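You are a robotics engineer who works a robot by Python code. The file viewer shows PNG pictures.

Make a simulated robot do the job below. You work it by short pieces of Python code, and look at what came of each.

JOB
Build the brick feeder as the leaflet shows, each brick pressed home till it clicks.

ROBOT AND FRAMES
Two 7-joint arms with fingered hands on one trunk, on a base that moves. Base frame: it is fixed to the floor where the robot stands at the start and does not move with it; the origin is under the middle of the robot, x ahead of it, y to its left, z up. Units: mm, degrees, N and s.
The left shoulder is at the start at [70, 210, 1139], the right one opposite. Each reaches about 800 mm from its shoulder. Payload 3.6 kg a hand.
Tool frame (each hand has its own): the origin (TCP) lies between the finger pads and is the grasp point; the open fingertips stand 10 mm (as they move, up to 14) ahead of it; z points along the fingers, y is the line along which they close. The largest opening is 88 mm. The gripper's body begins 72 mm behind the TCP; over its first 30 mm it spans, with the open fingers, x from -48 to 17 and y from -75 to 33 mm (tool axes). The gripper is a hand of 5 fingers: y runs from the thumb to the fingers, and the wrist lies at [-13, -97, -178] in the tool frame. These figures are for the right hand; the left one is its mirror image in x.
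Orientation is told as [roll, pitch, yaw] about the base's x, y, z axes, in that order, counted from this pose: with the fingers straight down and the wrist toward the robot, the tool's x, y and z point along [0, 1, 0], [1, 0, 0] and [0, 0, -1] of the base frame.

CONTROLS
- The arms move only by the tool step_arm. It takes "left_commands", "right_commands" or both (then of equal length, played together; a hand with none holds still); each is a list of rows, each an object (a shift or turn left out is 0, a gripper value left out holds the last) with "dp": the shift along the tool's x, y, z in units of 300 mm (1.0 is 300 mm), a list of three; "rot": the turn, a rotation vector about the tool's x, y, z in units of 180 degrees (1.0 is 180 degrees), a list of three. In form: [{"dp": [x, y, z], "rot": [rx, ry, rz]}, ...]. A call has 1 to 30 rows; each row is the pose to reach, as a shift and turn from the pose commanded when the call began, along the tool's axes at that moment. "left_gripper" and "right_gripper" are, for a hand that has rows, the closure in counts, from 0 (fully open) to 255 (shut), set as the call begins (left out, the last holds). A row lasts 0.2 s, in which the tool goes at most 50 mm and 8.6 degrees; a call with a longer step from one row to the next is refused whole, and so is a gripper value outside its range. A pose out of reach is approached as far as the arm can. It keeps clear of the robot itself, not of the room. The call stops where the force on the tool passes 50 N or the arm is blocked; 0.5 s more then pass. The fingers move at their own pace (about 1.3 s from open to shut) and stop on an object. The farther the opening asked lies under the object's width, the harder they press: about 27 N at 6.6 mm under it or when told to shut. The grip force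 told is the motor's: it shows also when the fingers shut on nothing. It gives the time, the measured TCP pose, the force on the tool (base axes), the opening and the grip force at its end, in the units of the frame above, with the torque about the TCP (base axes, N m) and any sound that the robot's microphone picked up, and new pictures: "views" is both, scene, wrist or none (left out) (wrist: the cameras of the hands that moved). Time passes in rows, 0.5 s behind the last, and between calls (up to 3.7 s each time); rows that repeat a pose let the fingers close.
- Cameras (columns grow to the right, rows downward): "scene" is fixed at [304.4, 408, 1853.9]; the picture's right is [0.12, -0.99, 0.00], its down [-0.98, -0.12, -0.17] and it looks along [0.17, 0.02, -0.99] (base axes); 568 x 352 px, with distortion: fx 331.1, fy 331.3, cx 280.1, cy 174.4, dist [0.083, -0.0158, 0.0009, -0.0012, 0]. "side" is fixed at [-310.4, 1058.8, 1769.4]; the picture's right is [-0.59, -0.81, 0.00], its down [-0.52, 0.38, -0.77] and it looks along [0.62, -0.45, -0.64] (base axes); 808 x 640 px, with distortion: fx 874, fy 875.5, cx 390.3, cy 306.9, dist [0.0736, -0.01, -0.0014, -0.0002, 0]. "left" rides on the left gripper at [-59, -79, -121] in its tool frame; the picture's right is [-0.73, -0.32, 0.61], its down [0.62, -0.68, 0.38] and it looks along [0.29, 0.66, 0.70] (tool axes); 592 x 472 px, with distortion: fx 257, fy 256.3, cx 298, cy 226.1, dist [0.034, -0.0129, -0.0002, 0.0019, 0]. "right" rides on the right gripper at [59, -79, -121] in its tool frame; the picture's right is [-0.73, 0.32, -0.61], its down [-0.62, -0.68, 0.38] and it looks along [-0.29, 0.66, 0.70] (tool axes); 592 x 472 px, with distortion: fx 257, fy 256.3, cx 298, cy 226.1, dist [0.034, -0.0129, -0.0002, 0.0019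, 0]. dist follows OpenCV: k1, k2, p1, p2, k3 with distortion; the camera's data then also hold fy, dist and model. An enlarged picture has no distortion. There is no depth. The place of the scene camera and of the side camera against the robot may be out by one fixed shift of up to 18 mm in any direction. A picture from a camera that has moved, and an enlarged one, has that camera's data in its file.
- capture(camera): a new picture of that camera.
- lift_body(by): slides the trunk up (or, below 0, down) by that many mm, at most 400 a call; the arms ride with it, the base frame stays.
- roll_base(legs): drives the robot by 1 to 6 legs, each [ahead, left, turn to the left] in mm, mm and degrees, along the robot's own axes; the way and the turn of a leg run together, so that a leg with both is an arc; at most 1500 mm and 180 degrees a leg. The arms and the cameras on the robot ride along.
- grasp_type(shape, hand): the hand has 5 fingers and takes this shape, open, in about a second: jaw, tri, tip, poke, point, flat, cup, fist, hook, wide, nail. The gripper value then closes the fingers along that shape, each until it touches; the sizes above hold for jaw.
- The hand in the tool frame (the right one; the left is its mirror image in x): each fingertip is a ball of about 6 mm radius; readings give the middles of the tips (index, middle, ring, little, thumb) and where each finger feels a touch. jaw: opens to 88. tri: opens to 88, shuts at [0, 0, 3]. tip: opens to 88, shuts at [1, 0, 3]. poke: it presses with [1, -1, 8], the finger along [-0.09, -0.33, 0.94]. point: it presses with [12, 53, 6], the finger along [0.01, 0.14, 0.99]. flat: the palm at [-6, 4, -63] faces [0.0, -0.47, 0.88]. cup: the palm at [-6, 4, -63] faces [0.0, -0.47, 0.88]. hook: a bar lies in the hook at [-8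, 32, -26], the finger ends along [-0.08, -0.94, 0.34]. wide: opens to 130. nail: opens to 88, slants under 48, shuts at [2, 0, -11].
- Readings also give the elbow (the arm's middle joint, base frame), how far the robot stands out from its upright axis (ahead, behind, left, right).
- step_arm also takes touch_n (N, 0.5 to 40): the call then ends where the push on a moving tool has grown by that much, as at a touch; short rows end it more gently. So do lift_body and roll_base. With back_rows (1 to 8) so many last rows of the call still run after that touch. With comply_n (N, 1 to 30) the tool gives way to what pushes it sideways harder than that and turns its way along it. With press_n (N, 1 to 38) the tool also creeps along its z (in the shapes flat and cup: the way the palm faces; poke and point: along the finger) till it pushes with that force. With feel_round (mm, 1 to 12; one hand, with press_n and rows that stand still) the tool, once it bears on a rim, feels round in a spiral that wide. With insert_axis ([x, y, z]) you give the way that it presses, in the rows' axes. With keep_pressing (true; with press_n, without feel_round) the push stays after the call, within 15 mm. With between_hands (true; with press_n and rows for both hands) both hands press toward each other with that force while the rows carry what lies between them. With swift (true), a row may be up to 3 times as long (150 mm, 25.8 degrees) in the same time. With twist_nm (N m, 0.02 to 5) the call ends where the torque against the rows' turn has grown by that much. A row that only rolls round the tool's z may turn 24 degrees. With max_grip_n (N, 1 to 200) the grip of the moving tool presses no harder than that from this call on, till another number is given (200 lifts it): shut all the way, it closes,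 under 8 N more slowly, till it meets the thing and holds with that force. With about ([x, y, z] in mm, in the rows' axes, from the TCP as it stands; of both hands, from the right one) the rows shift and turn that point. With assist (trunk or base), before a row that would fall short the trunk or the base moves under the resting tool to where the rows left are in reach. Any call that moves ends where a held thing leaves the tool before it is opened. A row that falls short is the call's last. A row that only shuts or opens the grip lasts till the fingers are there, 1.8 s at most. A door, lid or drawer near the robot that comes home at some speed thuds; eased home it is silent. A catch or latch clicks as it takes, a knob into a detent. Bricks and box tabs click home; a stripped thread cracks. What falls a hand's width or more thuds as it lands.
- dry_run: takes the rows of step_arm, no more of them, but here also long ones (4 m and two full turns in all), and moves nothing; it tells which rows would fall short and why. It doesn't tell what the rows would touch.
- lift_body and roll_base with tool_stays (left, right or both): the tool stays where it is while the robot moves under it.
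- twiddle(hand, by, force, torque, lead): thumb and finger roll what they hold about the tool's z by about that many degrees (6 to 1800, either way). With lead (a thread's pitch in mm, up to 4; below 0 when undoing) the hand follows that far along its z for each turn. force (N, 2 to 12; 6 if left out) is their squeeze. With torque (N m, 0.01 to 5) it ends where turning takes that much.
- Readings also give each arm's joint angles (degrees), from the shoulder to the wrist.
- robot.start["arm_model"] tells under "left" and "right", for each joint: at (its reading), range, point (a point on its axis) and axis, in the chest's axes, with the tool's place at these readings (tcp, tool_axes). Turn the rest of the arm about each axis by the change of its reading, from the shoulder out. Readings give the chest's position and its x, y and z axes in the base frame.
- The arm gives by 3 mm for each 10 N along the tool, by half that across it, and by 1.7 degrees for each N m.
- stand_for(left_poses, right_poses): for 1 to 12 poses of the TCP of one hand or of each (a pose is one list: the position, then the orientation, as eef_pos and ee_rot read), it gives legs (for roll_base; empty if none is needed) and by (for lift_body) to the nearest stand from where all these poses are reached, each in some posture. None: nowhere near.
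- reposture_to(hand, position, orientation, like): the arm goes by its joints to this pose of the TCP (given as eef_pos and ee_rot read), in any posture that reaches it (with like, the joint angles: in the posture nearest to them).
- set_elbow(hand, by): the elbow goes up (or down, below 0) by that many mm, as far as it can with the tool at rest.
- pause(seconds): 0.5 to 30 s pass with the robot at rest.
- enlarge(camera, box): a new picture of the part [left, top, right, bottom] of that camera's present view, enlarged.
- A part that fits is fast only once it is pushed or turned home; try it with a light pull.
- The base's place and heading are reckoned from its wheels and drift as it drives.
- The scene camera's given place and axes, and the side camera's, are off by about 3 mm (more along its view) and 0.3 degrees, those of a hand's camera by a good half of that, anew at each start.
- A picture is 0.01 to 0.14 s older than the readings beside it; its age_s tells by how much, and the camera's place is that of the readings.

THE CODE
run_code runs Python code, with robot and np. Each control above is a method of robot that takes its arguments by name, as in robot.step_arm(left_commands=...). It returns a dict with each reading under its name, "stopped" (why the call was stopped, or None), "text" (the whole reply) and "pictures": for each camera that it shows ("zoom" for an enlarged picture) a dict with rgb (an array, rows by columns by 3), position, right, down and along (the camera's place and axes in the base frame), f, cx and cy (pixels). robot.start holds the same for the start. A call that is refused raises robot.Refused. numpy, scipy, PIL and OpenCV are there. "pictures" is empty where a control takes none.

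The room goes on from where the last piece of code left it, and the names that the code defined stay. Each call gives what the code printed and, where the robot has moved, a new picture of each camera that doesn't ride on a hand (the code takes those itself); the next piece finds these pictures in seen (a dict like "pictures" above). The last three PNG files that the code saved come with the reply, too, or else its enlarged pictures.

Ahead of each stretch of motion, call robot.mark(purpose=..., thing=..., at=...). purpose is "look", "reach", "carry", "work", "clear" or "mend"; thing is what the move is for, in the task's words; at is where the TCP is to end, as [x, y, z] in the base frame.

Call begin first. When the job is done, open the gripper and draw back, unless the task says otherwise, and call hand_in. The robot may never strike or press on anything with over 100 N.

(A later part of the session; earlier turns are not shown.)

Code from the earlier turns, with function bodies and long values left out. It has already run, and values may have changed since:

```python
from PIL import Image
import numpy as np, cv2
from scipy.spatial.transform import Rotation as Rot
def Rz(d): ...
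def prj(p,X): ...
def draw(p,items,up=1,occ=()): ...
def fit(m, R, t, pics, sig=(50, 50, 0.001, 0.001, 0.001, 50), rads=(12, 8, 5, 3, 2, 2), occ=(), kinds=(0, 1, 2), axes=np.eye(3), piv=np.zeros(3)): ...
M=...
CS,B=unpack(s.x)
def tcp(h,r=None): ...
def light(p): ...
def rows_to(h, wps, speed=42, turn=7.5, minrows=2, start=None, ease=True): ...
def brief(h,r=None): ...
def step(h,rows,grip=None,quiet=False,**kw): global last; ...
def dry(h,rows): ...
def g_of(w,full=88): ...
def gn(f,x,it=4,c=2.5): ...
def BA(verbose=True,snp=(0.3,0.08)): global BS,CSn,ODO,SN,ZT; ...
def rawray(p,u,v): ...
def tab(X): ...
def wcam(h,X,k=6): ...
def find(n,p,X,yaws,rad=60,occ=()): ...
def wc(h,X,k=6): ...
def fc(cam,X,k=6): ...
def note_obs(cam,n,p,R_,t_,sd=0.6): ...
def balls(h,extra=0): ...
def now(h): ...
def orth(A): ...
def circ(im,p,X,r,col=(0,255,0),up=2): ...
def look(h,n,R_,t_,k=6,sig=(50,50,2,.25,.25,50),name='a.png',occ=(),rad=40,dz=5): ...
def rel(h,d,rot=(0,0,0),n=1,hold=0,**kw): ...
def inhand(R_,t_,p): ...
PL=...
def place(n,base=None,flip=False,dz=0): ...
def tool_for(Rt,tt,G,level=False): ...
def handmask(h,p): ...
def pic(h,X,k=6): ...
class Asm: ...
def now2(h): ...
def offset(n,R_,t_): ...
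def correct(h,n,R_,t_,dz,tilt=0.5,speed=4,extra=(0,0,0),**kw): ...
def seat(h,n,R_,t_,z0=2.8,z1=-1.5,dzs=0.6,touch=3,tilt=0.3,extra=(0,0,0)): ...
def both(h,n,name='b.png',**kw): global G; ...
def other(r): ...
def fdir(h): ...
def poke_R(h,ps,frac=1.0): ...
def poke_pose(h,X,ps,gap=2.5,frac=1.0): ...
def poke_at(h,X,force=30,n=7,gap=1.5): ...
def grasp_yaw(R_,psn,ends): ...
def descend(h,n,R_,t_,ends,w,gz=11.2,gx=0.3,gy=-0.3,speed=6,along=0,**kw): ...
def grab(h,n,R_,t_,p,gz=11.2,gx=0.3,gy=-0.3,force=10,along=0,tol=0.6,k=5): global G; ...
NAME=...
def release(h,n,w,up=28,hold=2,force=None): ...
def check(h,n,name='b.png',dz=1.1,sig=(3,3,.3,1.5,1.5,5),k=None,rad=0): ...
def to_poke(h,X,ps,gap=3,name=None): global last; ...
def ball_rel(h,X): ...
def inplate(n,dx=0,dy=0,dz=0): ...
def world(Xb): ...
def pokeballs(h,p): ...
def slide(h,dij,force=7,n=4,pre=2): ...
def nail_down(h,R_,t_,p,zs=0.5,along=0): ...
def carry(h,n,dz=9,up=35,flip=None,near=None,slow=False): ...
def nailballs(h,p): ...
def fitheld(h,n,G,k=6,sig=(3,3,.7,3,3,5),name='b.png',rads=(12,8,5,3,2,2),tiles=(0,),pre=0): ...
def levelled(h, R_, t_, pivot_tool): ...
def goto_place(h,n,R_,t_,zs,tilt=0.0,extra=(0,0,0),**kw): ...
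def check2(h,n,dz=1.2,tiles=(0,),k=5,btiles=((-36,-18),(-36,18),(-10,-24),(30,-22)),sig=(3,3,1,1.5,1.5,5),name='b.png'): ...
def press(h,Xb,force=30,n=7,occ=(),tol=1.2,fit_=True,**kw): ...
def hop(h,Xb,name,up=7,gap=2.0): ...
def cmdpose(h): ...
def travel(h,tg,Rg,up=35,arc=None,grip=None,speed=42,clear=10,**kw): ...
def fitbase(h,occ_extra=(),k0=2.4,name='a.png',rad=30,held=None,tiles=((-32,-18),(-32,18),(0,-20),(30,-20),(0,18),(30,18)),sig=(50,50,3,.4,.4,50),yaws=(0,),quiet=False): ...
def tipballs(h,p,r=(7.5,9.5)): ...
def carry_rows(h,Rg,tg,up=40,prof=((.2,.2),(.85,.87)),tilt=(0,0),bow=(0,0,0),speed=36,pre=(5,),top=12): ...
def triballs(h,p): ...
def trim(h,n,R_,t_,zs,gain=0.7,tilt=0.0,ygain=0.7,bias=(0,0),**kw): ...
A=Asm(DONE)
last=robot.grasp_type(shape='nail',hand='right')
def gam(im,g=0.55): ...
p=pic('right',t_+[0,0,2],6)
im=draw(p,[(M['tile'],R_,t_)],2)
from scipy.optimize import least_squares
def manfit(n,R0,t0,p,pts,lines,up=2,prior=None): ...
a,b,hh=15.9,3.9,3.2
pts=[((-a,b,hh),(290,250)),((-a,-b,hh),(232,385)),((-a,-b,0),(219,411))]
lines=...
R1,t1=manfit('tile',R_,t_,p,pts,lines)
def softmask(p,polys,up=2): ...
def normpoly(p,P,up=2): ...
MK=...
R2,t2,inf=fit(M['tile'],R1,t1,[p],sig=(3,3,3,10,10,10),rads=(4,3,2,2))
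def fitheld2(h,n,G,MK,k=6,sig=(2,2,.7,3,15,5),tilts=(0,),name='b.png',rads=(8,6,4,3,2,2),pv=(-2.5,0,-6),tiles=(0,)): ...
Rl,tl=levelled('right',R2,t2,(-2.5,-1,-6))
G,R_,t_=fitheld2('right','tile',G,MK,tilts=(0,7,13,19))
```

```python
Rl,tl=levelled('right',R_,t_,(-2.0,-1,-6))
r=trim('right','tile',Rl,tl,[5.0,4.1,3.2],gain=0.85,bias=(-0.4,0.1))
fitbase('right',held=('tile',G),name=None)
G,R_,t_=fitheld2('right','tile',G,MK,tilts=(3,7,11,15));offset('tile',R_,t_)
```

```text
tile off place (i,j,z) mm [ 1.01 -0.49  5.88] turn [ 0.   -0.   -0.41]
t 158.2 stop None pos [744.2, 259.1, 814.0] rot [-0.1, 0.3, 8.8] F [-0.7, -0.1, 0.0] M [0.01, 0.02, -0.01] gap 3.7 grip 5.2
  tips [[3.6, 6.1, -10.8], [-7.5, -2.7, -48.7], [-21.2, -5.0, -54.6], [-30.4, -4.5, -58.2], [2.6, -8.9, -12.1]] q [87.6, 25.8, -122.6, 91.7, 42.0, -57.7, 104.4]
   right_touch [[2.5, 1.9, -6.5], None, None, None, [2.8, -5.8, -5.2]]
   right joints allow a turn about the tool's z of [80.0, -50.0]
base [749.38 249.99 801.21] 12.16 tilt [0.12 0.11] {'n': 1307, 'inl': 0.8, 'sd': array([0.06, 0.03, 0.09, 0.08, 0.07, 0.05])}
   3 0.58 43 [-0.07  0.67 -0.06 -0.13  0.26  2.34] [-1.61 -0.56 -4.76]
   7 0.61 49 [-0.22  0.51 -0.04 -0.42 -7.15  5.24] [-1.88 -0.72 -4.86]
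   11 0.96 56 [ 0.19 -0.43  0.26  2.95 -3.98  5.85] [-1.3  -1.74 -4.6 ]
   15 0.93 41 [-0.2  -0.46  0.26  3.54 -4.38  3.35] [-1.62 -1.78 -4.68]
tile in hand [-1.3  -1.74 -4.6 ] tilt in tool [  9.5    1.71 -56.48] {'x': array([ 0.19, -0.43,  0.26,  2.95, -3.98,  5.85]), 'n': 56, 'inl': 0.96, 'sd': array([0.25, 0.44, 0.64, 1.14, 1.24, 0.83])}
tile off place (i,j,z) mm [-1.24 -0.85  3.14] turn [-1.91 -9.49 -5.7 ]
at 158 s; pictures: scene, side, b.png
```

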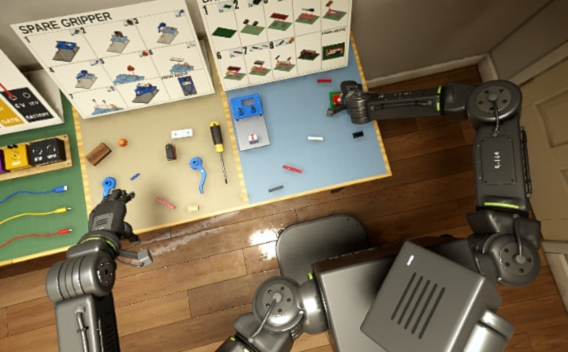

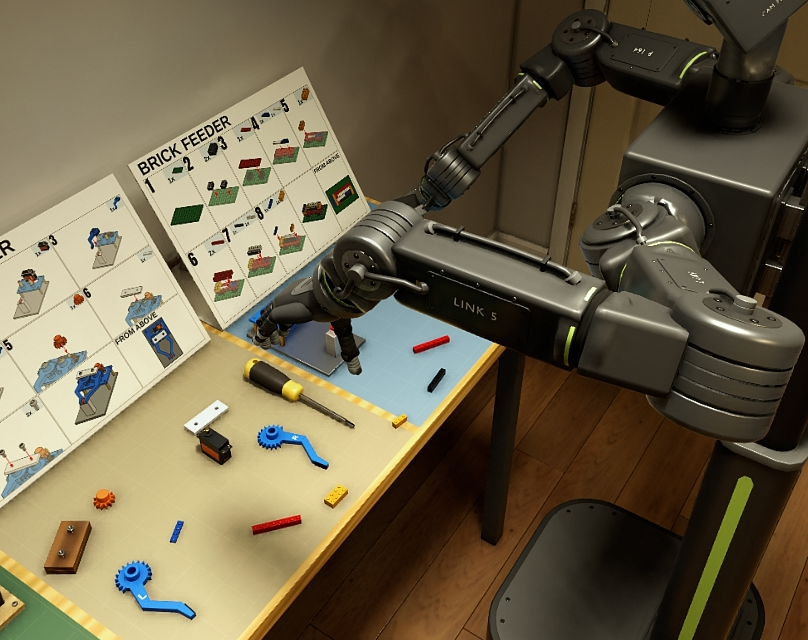

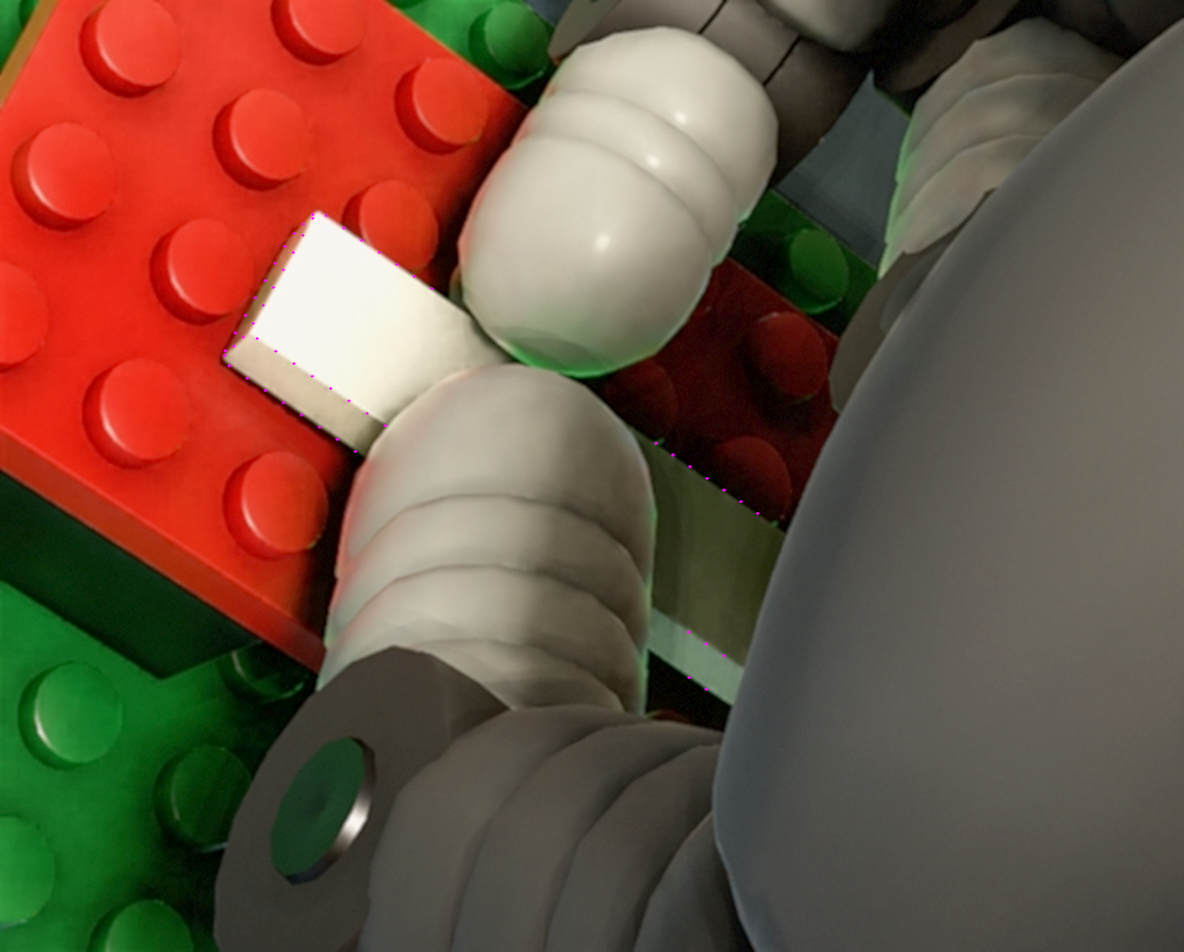

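```python
Rl,tl=levelled('right',R_,t_,(-1.0,-1,-6))
r=trim('right','tile',Rl,tl,[3.4,3.2,2.8],gain=0.75,ygain=0.9,bias=(-0.25,0.0))
fitbase('right',held=('tile',G),name=None)
G,R_,t_=fitheld2('right','tile',G,MK,tilts=(0,4,8));offset('tile',R_,t_)
```

```text
tile off place (i,j,z) mm [-1.47 -0.8   3.09] turn [ 0.   -0.   -5.71]
t 159.2 stop stopped in row 3 (right hand): the held thing left the tool; the commanded pose is now the measured one pos [745.3, 259.5, 816.9] rot [0.3, -0.1, 13.6] F [0.0, 0.7, 3.6] M [0.01, -0.02, 0.0] gap 0.0 grip 4.7
  tips [[4.3, 3.8, -10.5], [-7.0, -3.5, -41.1], [-21.4, -6.5, -46.5], [-30.9, -6.8, -51.7], [2.0, -6.1, -11.0]] q [88.1, 27.3, -123.1, 92.5, 40.6, -54.1, 101.1]
   right joints allow a turn about the tool's z of [90.0, -50.0]
   stopped in row 3 (right hand) the held thing left the tool; the commanded pose is now the measured one
base [750.77 249.64 800.83] 12.07 tilt [-0.01  0.14] {'n': 1470, 'inl': 0.81, 'sd': array([0.05, 0.03, 0.07, 0.07, 0.07, 0.05])}
   0 0.65 34 [ 0.53  0.05  0.02 -0.06 -3.7   2.4 ] [-0.86 -1.7  -4.6 ]
   4 0.62 37 [ 0.57  0.    0.04  0.17 -7.69  2.32] [-0.84 -1.76 -4.68]
   8 0.62 34 [ 0.63 -0.66  0.11  0.42 -3.41  0.58] [-0.58 -2.41 -4.68]
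tile in hand [-0.84 -1.76 -4.68] tilt in tool [ 13.04   2.26 -55.75] {'x': array([ 0.57,  0.  ,  0.04,  0.17, -7.69,  2.32]), 'n': 37, 'inl': 0.62, 'sd': array([0.26, 0.46, 0.67, 2.37, 1.91, 1.28])}
tile off place (i,j,z) mm [-0.36 -0.37  4.77] turn [ -1.44 -12.95  -3.32]
at 159 s; pictures: scene, side, b.png
```

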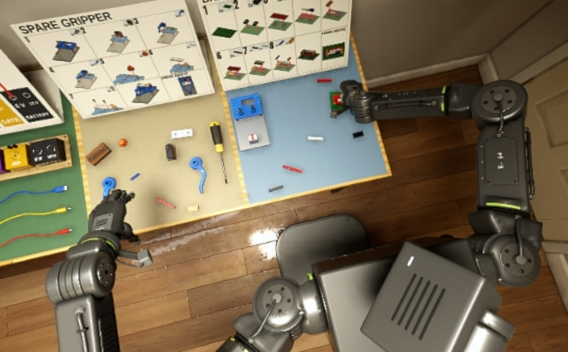

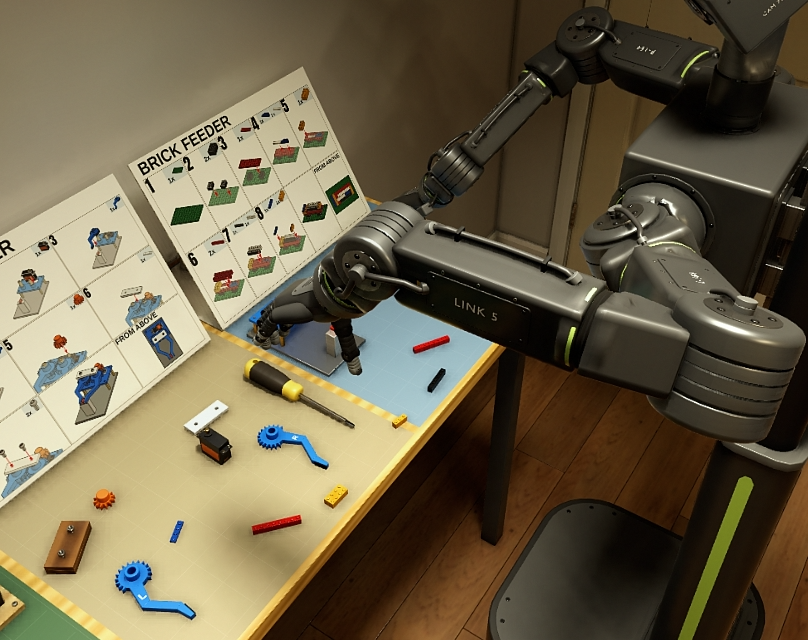

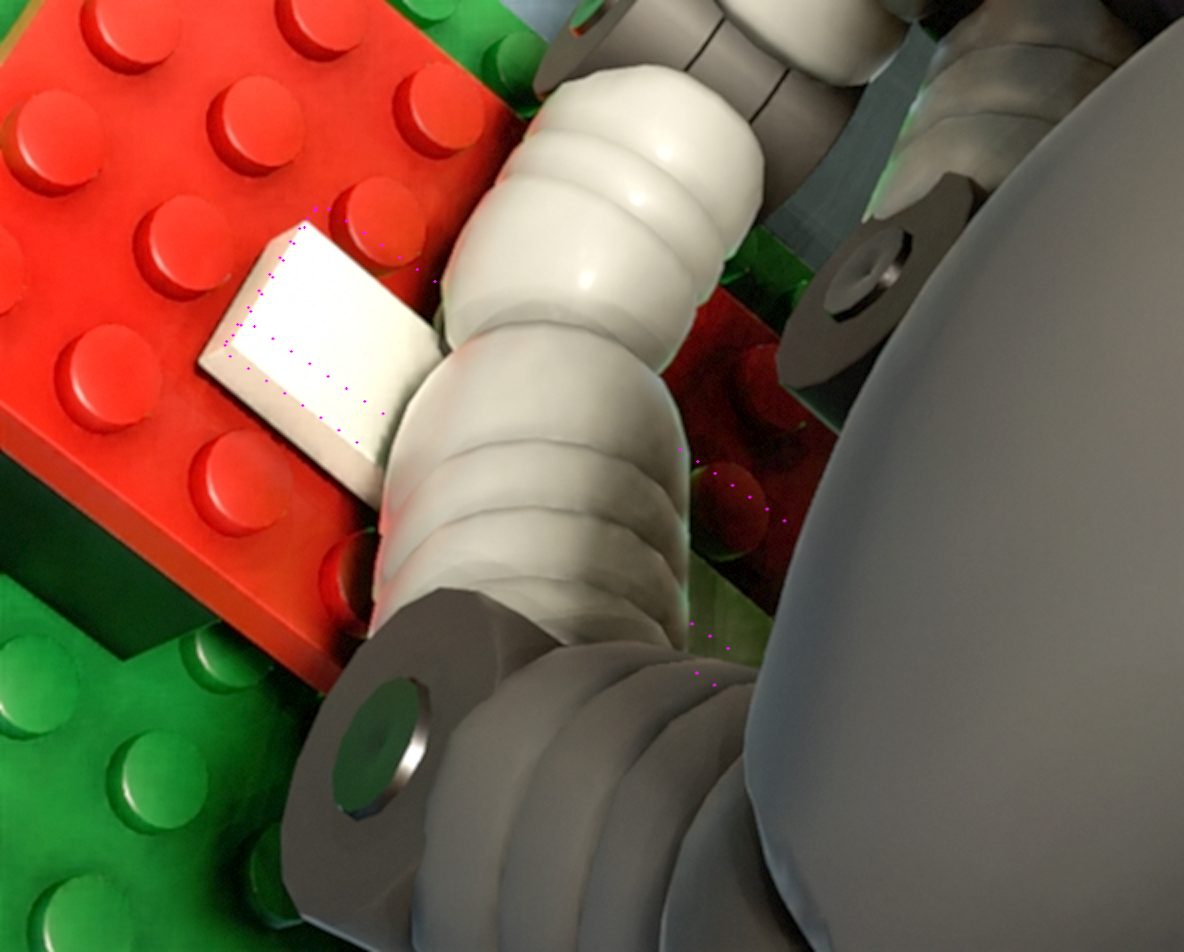

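```python
h='right';Rn,tn=now2(h)
robot.mark(purpose='mend',thing=NAME['tile'],at=(tn+[0,0,9]).tolist())
rel(h,[0,0,-4],n=1,quiet=True)
rel(h,[0,0,-3],n=2,hold=1,grip=g_of(22))
fitbase(h,occ_extra=[(M['tile'],)+place('tile',dz=1.5)],name=None)
R_,t_=place('tile',dz=1.6);R_=Rz(-7)@R_;t_=t_+B['base'][0]@np.array([-1,-1.5,0])
p=pic(h,t_,5);oc=tipballs(h,p)
R_,t_,inf=fit(M['tile'],R_,t_,[p],occ=oc,sig=(3,3,.5,4,2,6),rads=(14,10,8,5,3,2,2),axes=B['base'][0]);print(inf);offset('tile',R_,t_)
Image.fromarray(gam(draw(p,[(M['tile'],R_,t_)],2),.7)).save('a.png')
```

```text
t 161.2 stop None pos [746.3, 258.0, 821.5] rot [0.2, -0.1, 13.6] F [0.5, 0.5, 0.1] M [0.0, 0.04, 0.02] gap 22.6 grip 0.0
  tips [[1.7, 16.9, -11.4], [-8.0, -3.0, -39.5], [-21.0, -6.0, -47.0], [-31.2, -8.2, -53.0], [0.8, -18.1, -12.3]] q [88.6, 27.6, -122.8, 93.2, 41.2, -54.5, 100.6]
   right joints allow a turn about the tool's z of [90.0, -50.0]
base [749.97 250.53 800.59] 12.17 tilt [-0.02  0.14] {'n': 1501, 'inl': 0.8, 'sd': array([0.07, 0.03, 0.1 , 0.1 , 0.08, 0.05])}
{'x': array([ 0.04, -0.  ,  0.01,  2.69, -0.63,  5.2 ]), 'n': 63, 'inl': 0.97, 'sd': array([0.22, 0.33, 0.48, 1.27, 1.32, 0.88])}
tile off place (i,j,z) mm [-0.96 -1.5   1.61] turn [ 2.7  -0.46 -1.8 ]
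at 161 s; pictures: scene, side, a.png
```

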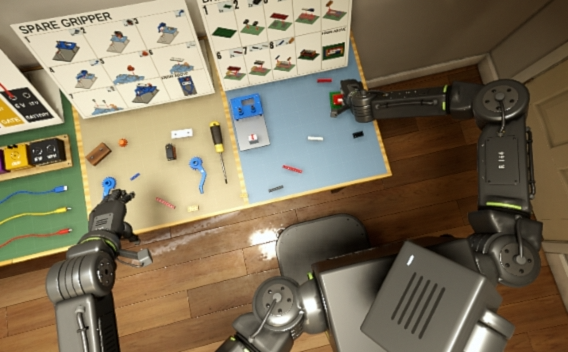

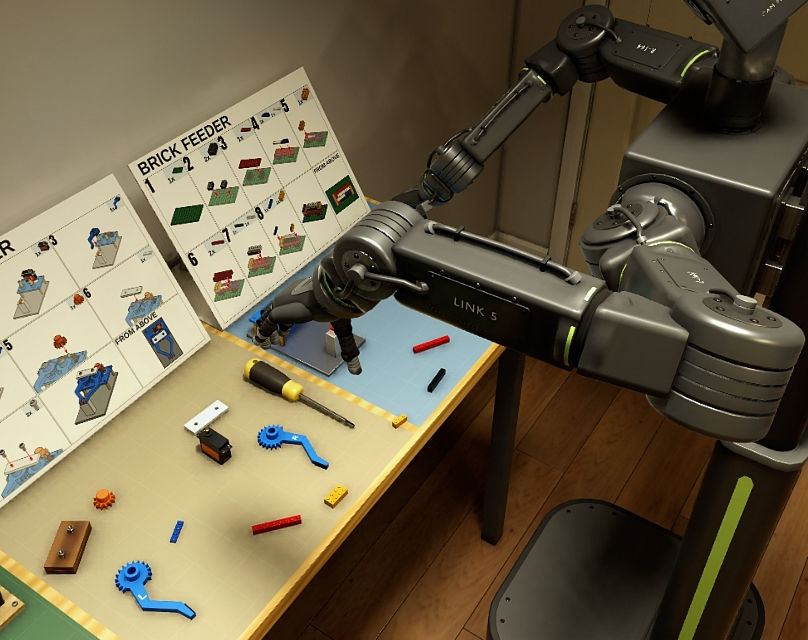

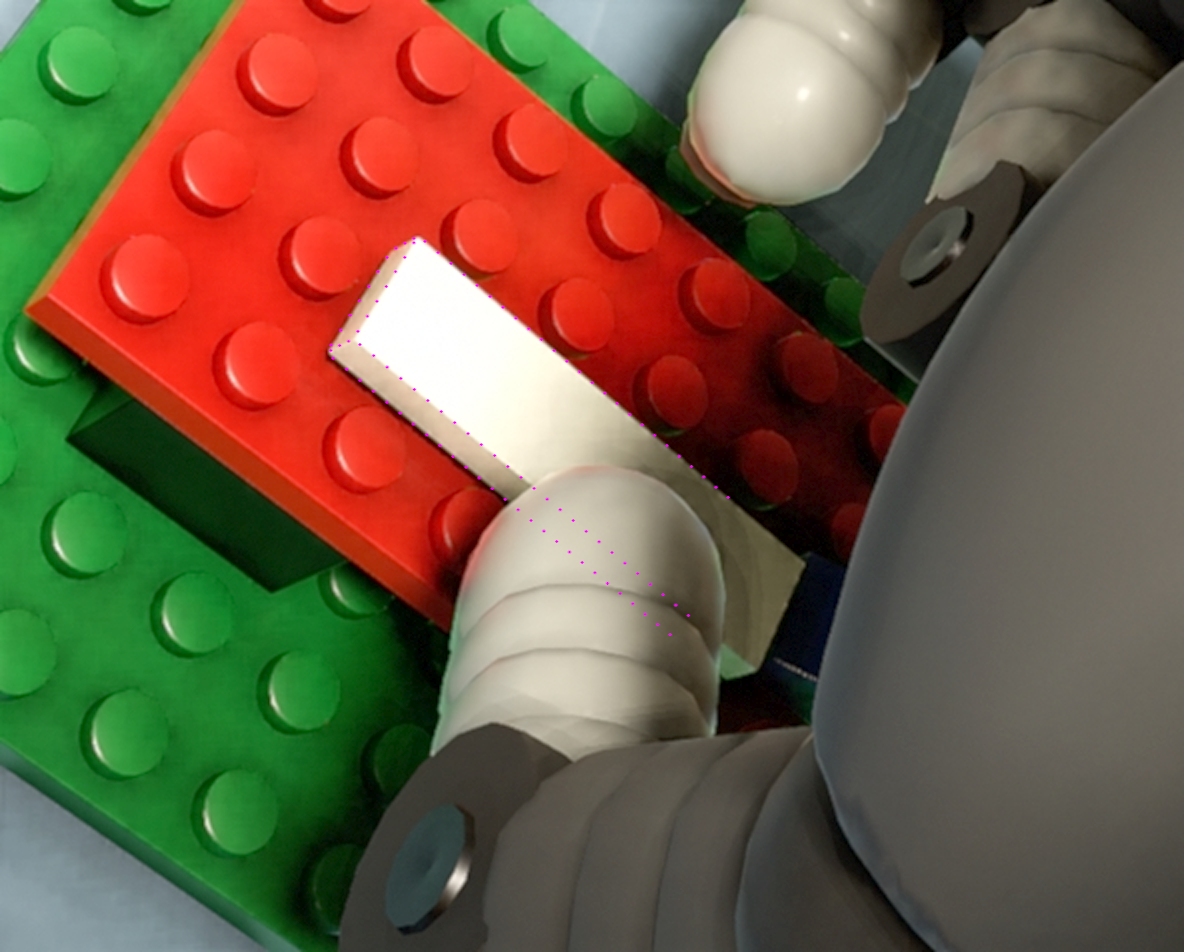

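```python
Rt_,tt_=R_,t_
rel(h,[0,0,-22],n=2,quiet=True)
Xb=inplate('tile',dx=1.0,dy=-1.0,dz=.5)
r=to_poke(h,world(Xb),12,name=NAME['tile']);brief(h)
fitbase(h,occ_extra=[(M['tile'],Rt_,tt_)],name='a.png');ball_rel(h,world(Xb))
```

```text
t 165.4 stop None pos [742.6, 254.9, 834.5] rot [5.6, -19.4, 10.9] F [-0.2, -0.3, 0.6] M [0.02, 0.01, -0.06] gap 0.1 grip 0.1
  tips [[1.2, 0.1, 1.6], [-7.5, -3.1, -40.1], [-20.6, -5.7, -45.8], [-30.6, -7.7, -52.6], [6.2, -3.4, -34.0]] q [84.0, 32.0, -123.2, 103.9, 9.7, -66.9, 122.4]
   right joints allow a turn about the tool's z of [70.0, -360.0]
base [750.02 250.13 800.16] 12.05 tilt [0.18 0.22] {'n': 2018, 'inl': 0.78, 'sd': array([0.07, 0.02, 0.06, 0.06, 0.07, 0.05])}
ball over point [ 0.4   0.62 11.62] [1.2, 0.1, 1.6]
at 165 s; pictures: scene, side, a.png
```

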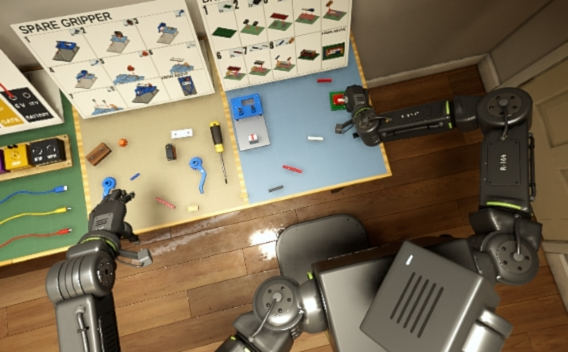

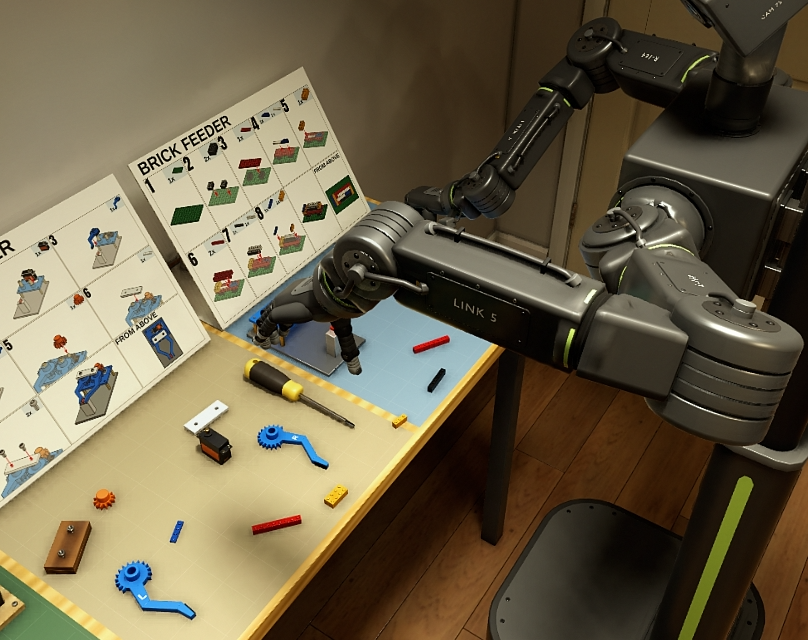

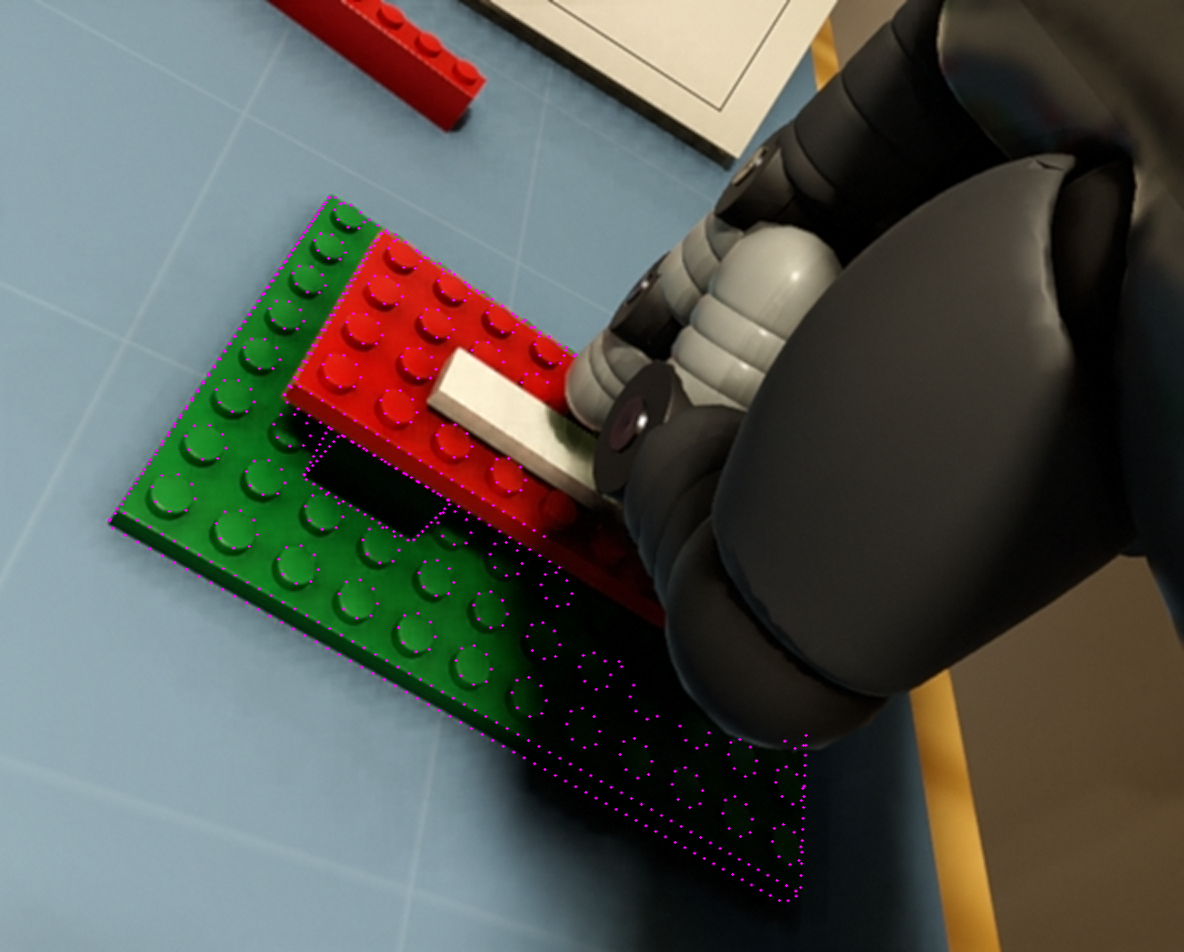

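```python
Rn,tn=now2(h);Rb=B['base'][0]
step(h,rows_to(h,[(tn+Rb@np.array([0,-0.6,-4.2]),Rn)],start=(Rn,tn),speed=6),quiet=True)
r=slide(h,(1.1,1.8),force=4,n=3,pre=3)
def chk(n,R_,t_,k=5,sig=(2,2,.7,3,2,4),tiles=(0,),name='a.png'):
    fitbase(h,occ_extra=[(M[n],R_,t_)],name=None)
    ps=[pic(h,t_+R_@np.array([x,0,M[n].h*.6]),k) for x in tiles];Rb,tb=B['base'];oc=tipballs(h,ps[0])+[(m,Rb@R,tb+Rb@t) for m,R,t in A.parts[1:] if t[2]+m.h>PL[n][2]+1]
    R_,t_,inf=fit(M[n],R_,t_,ps,occ=oc,sig=sig,rads=(14,10,8,5,3,2,2),axes=Rb);print(inf);offset(n,R_,t_)
    Image.fromarray(gam(np.hstack([draw(q,[(M[n],R_,t_)],2 if len(ps)==1 else 1.4,occ=oc) for q in ps]),.7)).save(name);return R_,t_
R_,t_=chk('tile',*place('tile',dz=1.4));ball_rel(h,world(Xb))
```

```text
t 167.6 stop None pos [744.5, 254.2, 828.2] rot [5.6, -19.5, 10.9] F [0.1, 0.8, 3.6] M [0.0, 0.0, -0.01] gap 0.1 grip 0.0
  tips [[1.2, 0.1, 1.6], [-7.5, -3.1, -40.1], [-20.6, -5.7, -45.8], [-30.6, -7.7, -52.6], [6.2, -3.4, -34.0]] q [82.8, 31.7, -123.1, 102.7, 8.7, -66.4, 122.7]
   right_touch [[2.1, -2.2, 6.3], None, None, None, None]
   right joints allow a turn about the tool's z of [70.0, -350.0]
[]
base [749.3  249.17 799.67] 12.0 tilt [0.18 0.23] {'n': 1730, 'inl': 0.75, 'sd': array([0.08, 0.02, 0.07, 0.06, 0.08, 0.06])}
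{'x': array([-0.24, -2.07, -0.37,  1.05, -0.03, -1.19]), 'n': 51, 'inl': 1.0, 'sd': array([0.21, 0.76, 0.63, 1.04, 1.08, 1.13])}
tile off place (i,j,z) mm [-1.01 -1.17  1.53] turn [ 1.05 -0.02 -1.14]
ball over point [0.41 1.23 4.44] [1.2, 0.1, 1.6]
at 168 s; pictures: scene, side, a.png
```

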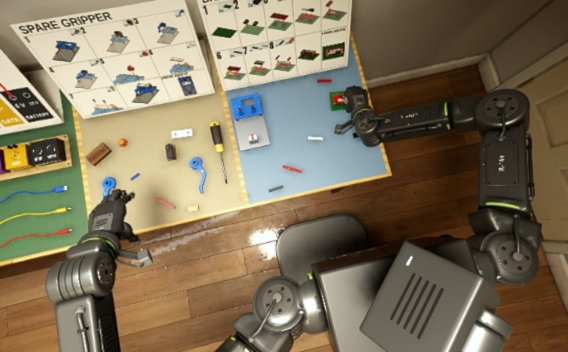

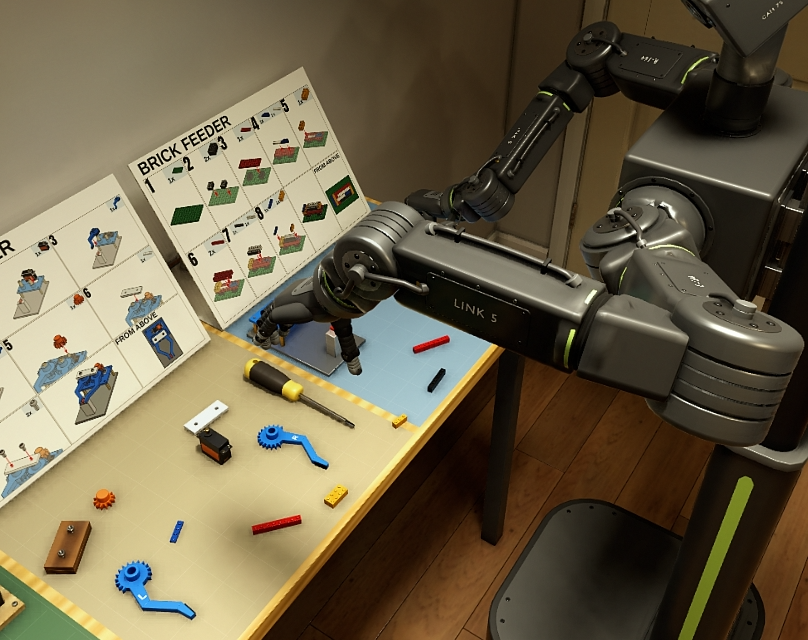

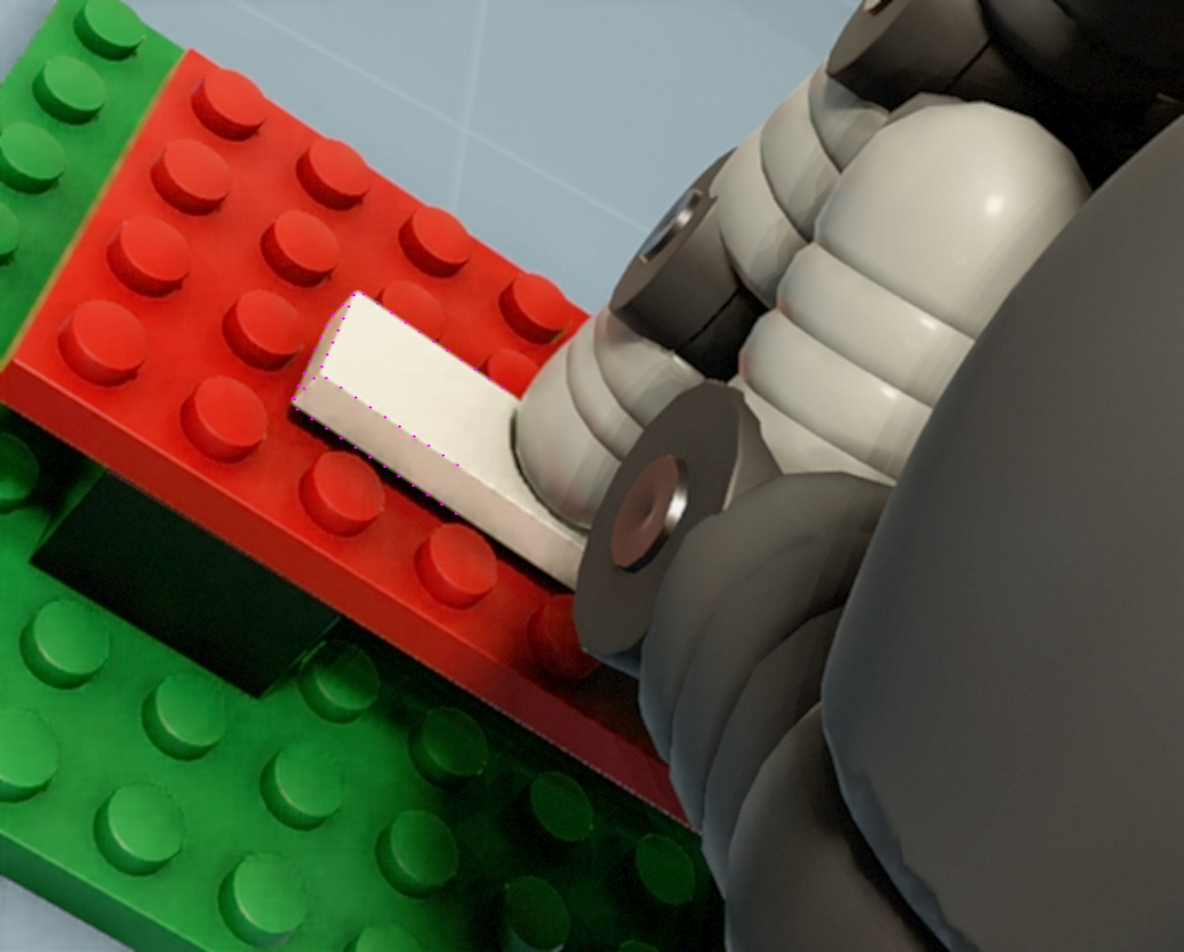

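```python
r=slide(h,(1.4,1.6),force=4,n=3,pre=0)
R_,t_=chk('tile',*place('tile',dz=1.4));ball_rel(h,world(Xb))
```

```text
t 168.4 stop None pos [745.8, 253.7, 826.5] rot [5.8, -19.6, 11.0] F [-1.2, -0.1, 3.9] M [0.02, -0.01, 0.04] gap 0.1 grip 0.0
  tips [[2.1, 0.5, 2.3], [-7.5, -3.1, -40.1], [-20.6, -5.7, -45.8], [-30.6, -7.7, -52.6], [6.2, -3.4, -34.0]] q [82.8, 31.9, -123.0, 102.4, 8.7, -66.0, 122.6]
   right_touch [[1.1, -1.7, 6.2], None, None, None, None]
   right joints allow a turn about the tool's z of [70.0, -350.0]
[]
base [751.75 250.46 800.67] 12.1 tilt [0.22 0.23] {'n': 1693, 'inl': 0.76, 'sd': array([0.08, 0.02, 0.07, 0.06, 0.09, 0.06])}
{'x': array([-2.23, -0.3 , -0.13,  0.76, -0.26, -1.05]), 'n': 39, 'inl': 0.77, 'sd': array([0.25, 0.8 , 0.65, 2.41, 1.43, 1.54])}
tile off place (i,j,z) mm [-1.5  -2.97  0.25] turn [ 0.79 -0.27 -1.15]
ball over point [-0.75  1.15  3.96] [2.1, 0.5, 2.3]
at 168 s; pictures: scene, side, a.png
```

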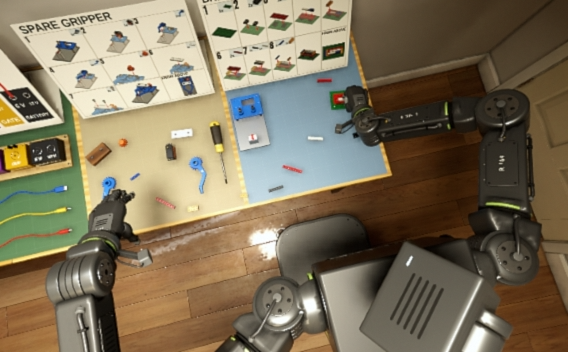

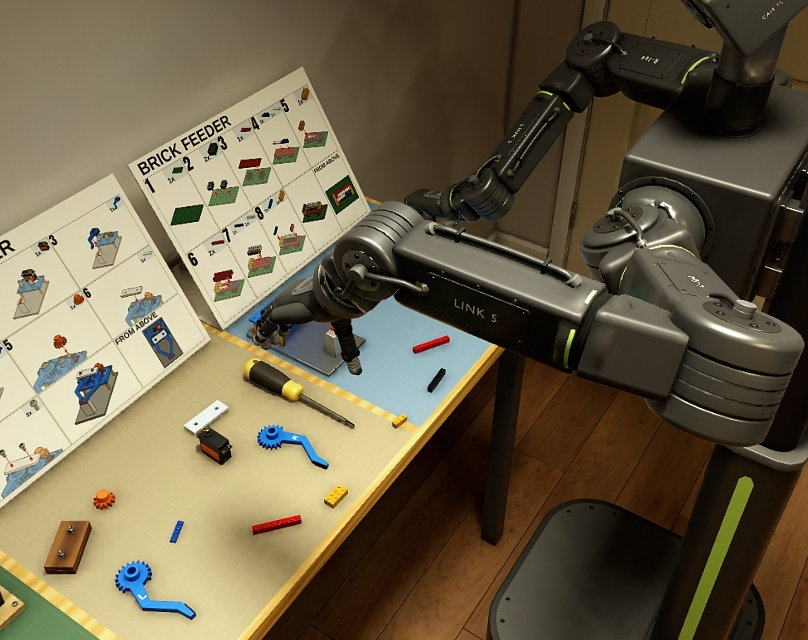

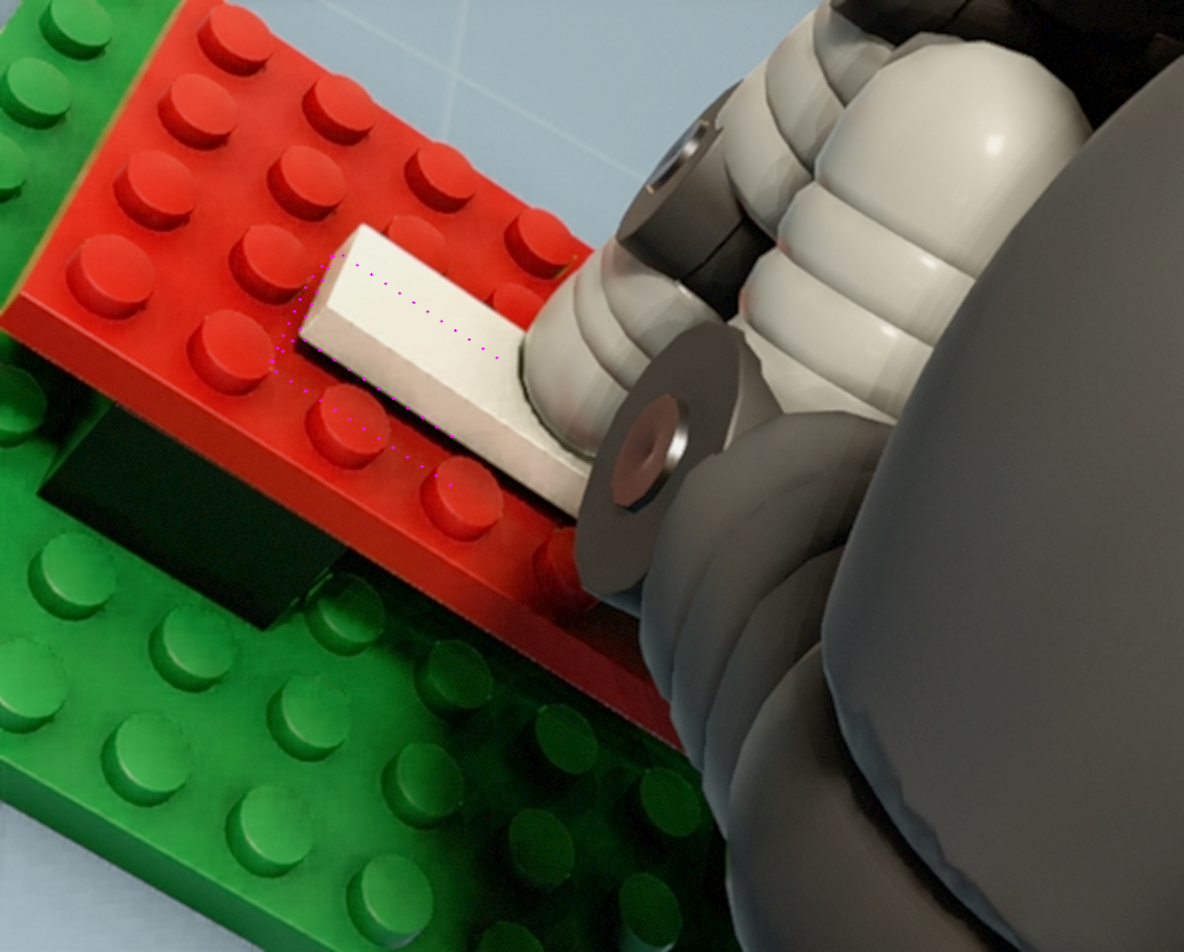

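```python
def chk(n,o=(0,0,1.4),a=0,k=5,sig=(2,2,.7,3,2,4),tiles=(0,),name='a.png',rads=(14,10,8,5,3,2,2),refit=True):
    def pose():
        R_,t_=place(n);return Rz(a)@R_,t_+B['base'][0]@np.array(o,float)
    if refit: fitbase(h,occ_extra=[(M[n],)+pose()],name=None)
    R_,t_=pose()
    ps=[pic(h,t_+R_@np.array([x,0,M[n].h*.6]),k) for x in tiles];Rb,tb=B['base'];oc=tipballs(h,ps[0])+[(m,Rb@R,tb+Rb@t) for m,R,t in A.parts[1:] if t[2]+m.h>PL[n][2]+1]
    R_,t_,inf=fit(M[n],R_,t_,ps,occ=oc,sig=sig,rads=rads,axes=Rb);print(inf);offset(n,R_,t_)
    Image.fromarray(gam(np.hstack([draw(q,[(M[n],R_,t_)],2 if len(ps)==1 else 1.4,occ=oc) for q in ps]),.7)).save(name);return R_,t_
R_,t_=chk('tile',(-.5,-.6,1.5),-1)
```

```text
base [751.78 250.46 800.65] 12.1 tilt [0.21 0.23] {'n': 1693, 'inl': 0.75, 'sd': array([0.08, 0.02, 0.07, 0.06, 0.09, 0.06])}
{'x': array([-0.5 , -0.26, -0.1 ,  1.05, -0.08, -0.06]), 'n': 50, 'inl': 1.0, 'sd': array([0.21, 0.78, 0.63, 1.02, 1.11, 1.17])}
tile off place (i,j,z) mm [-1.   -0.86  1.4 ] turn [ 1.04 -0.07 -1.06]
at 168 s; pictures: a.png
```

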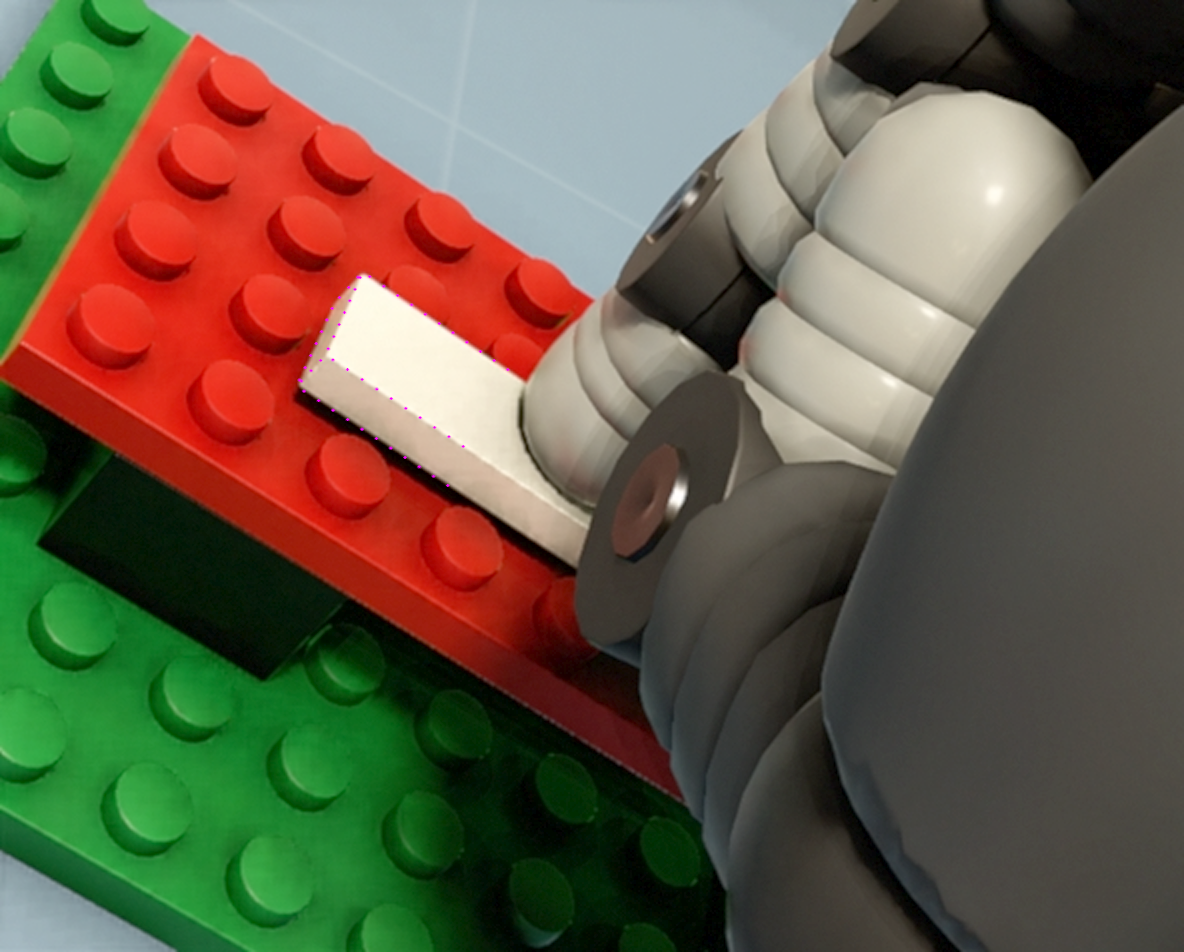

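```python
def ballpos(h):
    Rn,tn=now2(h);Rb,tb=B['base'];return Rb.T@(tn+Rn@np.array(last[h+'_fingertips'][0])-tb)
def ball_path(h,pts,ref,speed=5,**kw):
    # pts: ball centres in plate axes relative to ref (plate coords); one row per <=speed mm
    Rc,tc=cmdpose(h);Rn,tn=now2(h);Rb=B['base'][0];b=ballpos(h)-ref+Rb.T@(tc-tn);rows=[];cur=b
    for q in pts:
        q=np.array(q,float);n=max(1,int(np.ceil(np.linalg.norm(q-cur)/speed)))
        for k in range(n): rows.append(dict(dp=(Rn.T@Rb@(cur+(q-cur)*(k+1)/n-b)/300).tolist()))
        cur=q
    return step(h,rows,**kw)
ref=place('tile',(np.eye(3),np.zeros(3)))[1];print(ref,ballpos(h)-ref)
robot.mark(purpose='mend',thing=NAME['tile'],at=world(ref+[-6,-11,8]).tolist())
b0=ballpos(h)-ref
r=ball_path(h,[(b0[0],b0[1],12.5),(-5,-9,12.5),(-6.8,-12.0,10.5),(-6.6,-11.8,7.3)],ref,speed=6)
R_,t_=chk('tile',(-1,-.9,1.5),-1);print(ballpos(h)-ref)
```

```text
[-8. -4. 16.] [0.25 0.12 8.78]
t 169.9 stop None pos [734.4, 256.1, 826.6] rot [5.6, -19.5, 11.0] F [0.3, 0.5, 0.3] M [0.03, 0.0, -0.02] gap 0.1 grip 0.0
  tips [[2.0, 0.8, 3.5], [-7.5, -3.1, -40.1], [-20.6, -5.7, -45.8], [-30.6, -7.7, -52.6], [6.2, -3.4, -34.0]] q [82.0, 31.6, -122.5, 104.3, 8.4, -68.6, 122.7]
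   right joints allow a turn about the tool's z of [70.0, -350.0]
base [753.61 249.35 800.32] 12.06 tilt [0.16 0.2 ] {'n': 1469, 'inl': 0.77, 'sd': array([0.13, 0.03, 0.1 , 0.08, 0.09, 0.06])}
{'x': array([ 0.97,  0.73,  0.11, -0.72,  0.04,  0.47]), 'n': 36, 'inl': 0.97, 'sd': array([0.28, 0.94, 0.63, 1.26, 1.41, 1.49])}
tile off place (i,j,z) mm [-0.03 -0.17  1.61] turn [-0.73  0.04 -0.53]
[ -5.54 -11.55   7.14]
at 170 s; pictures: scene, side, a.png
```

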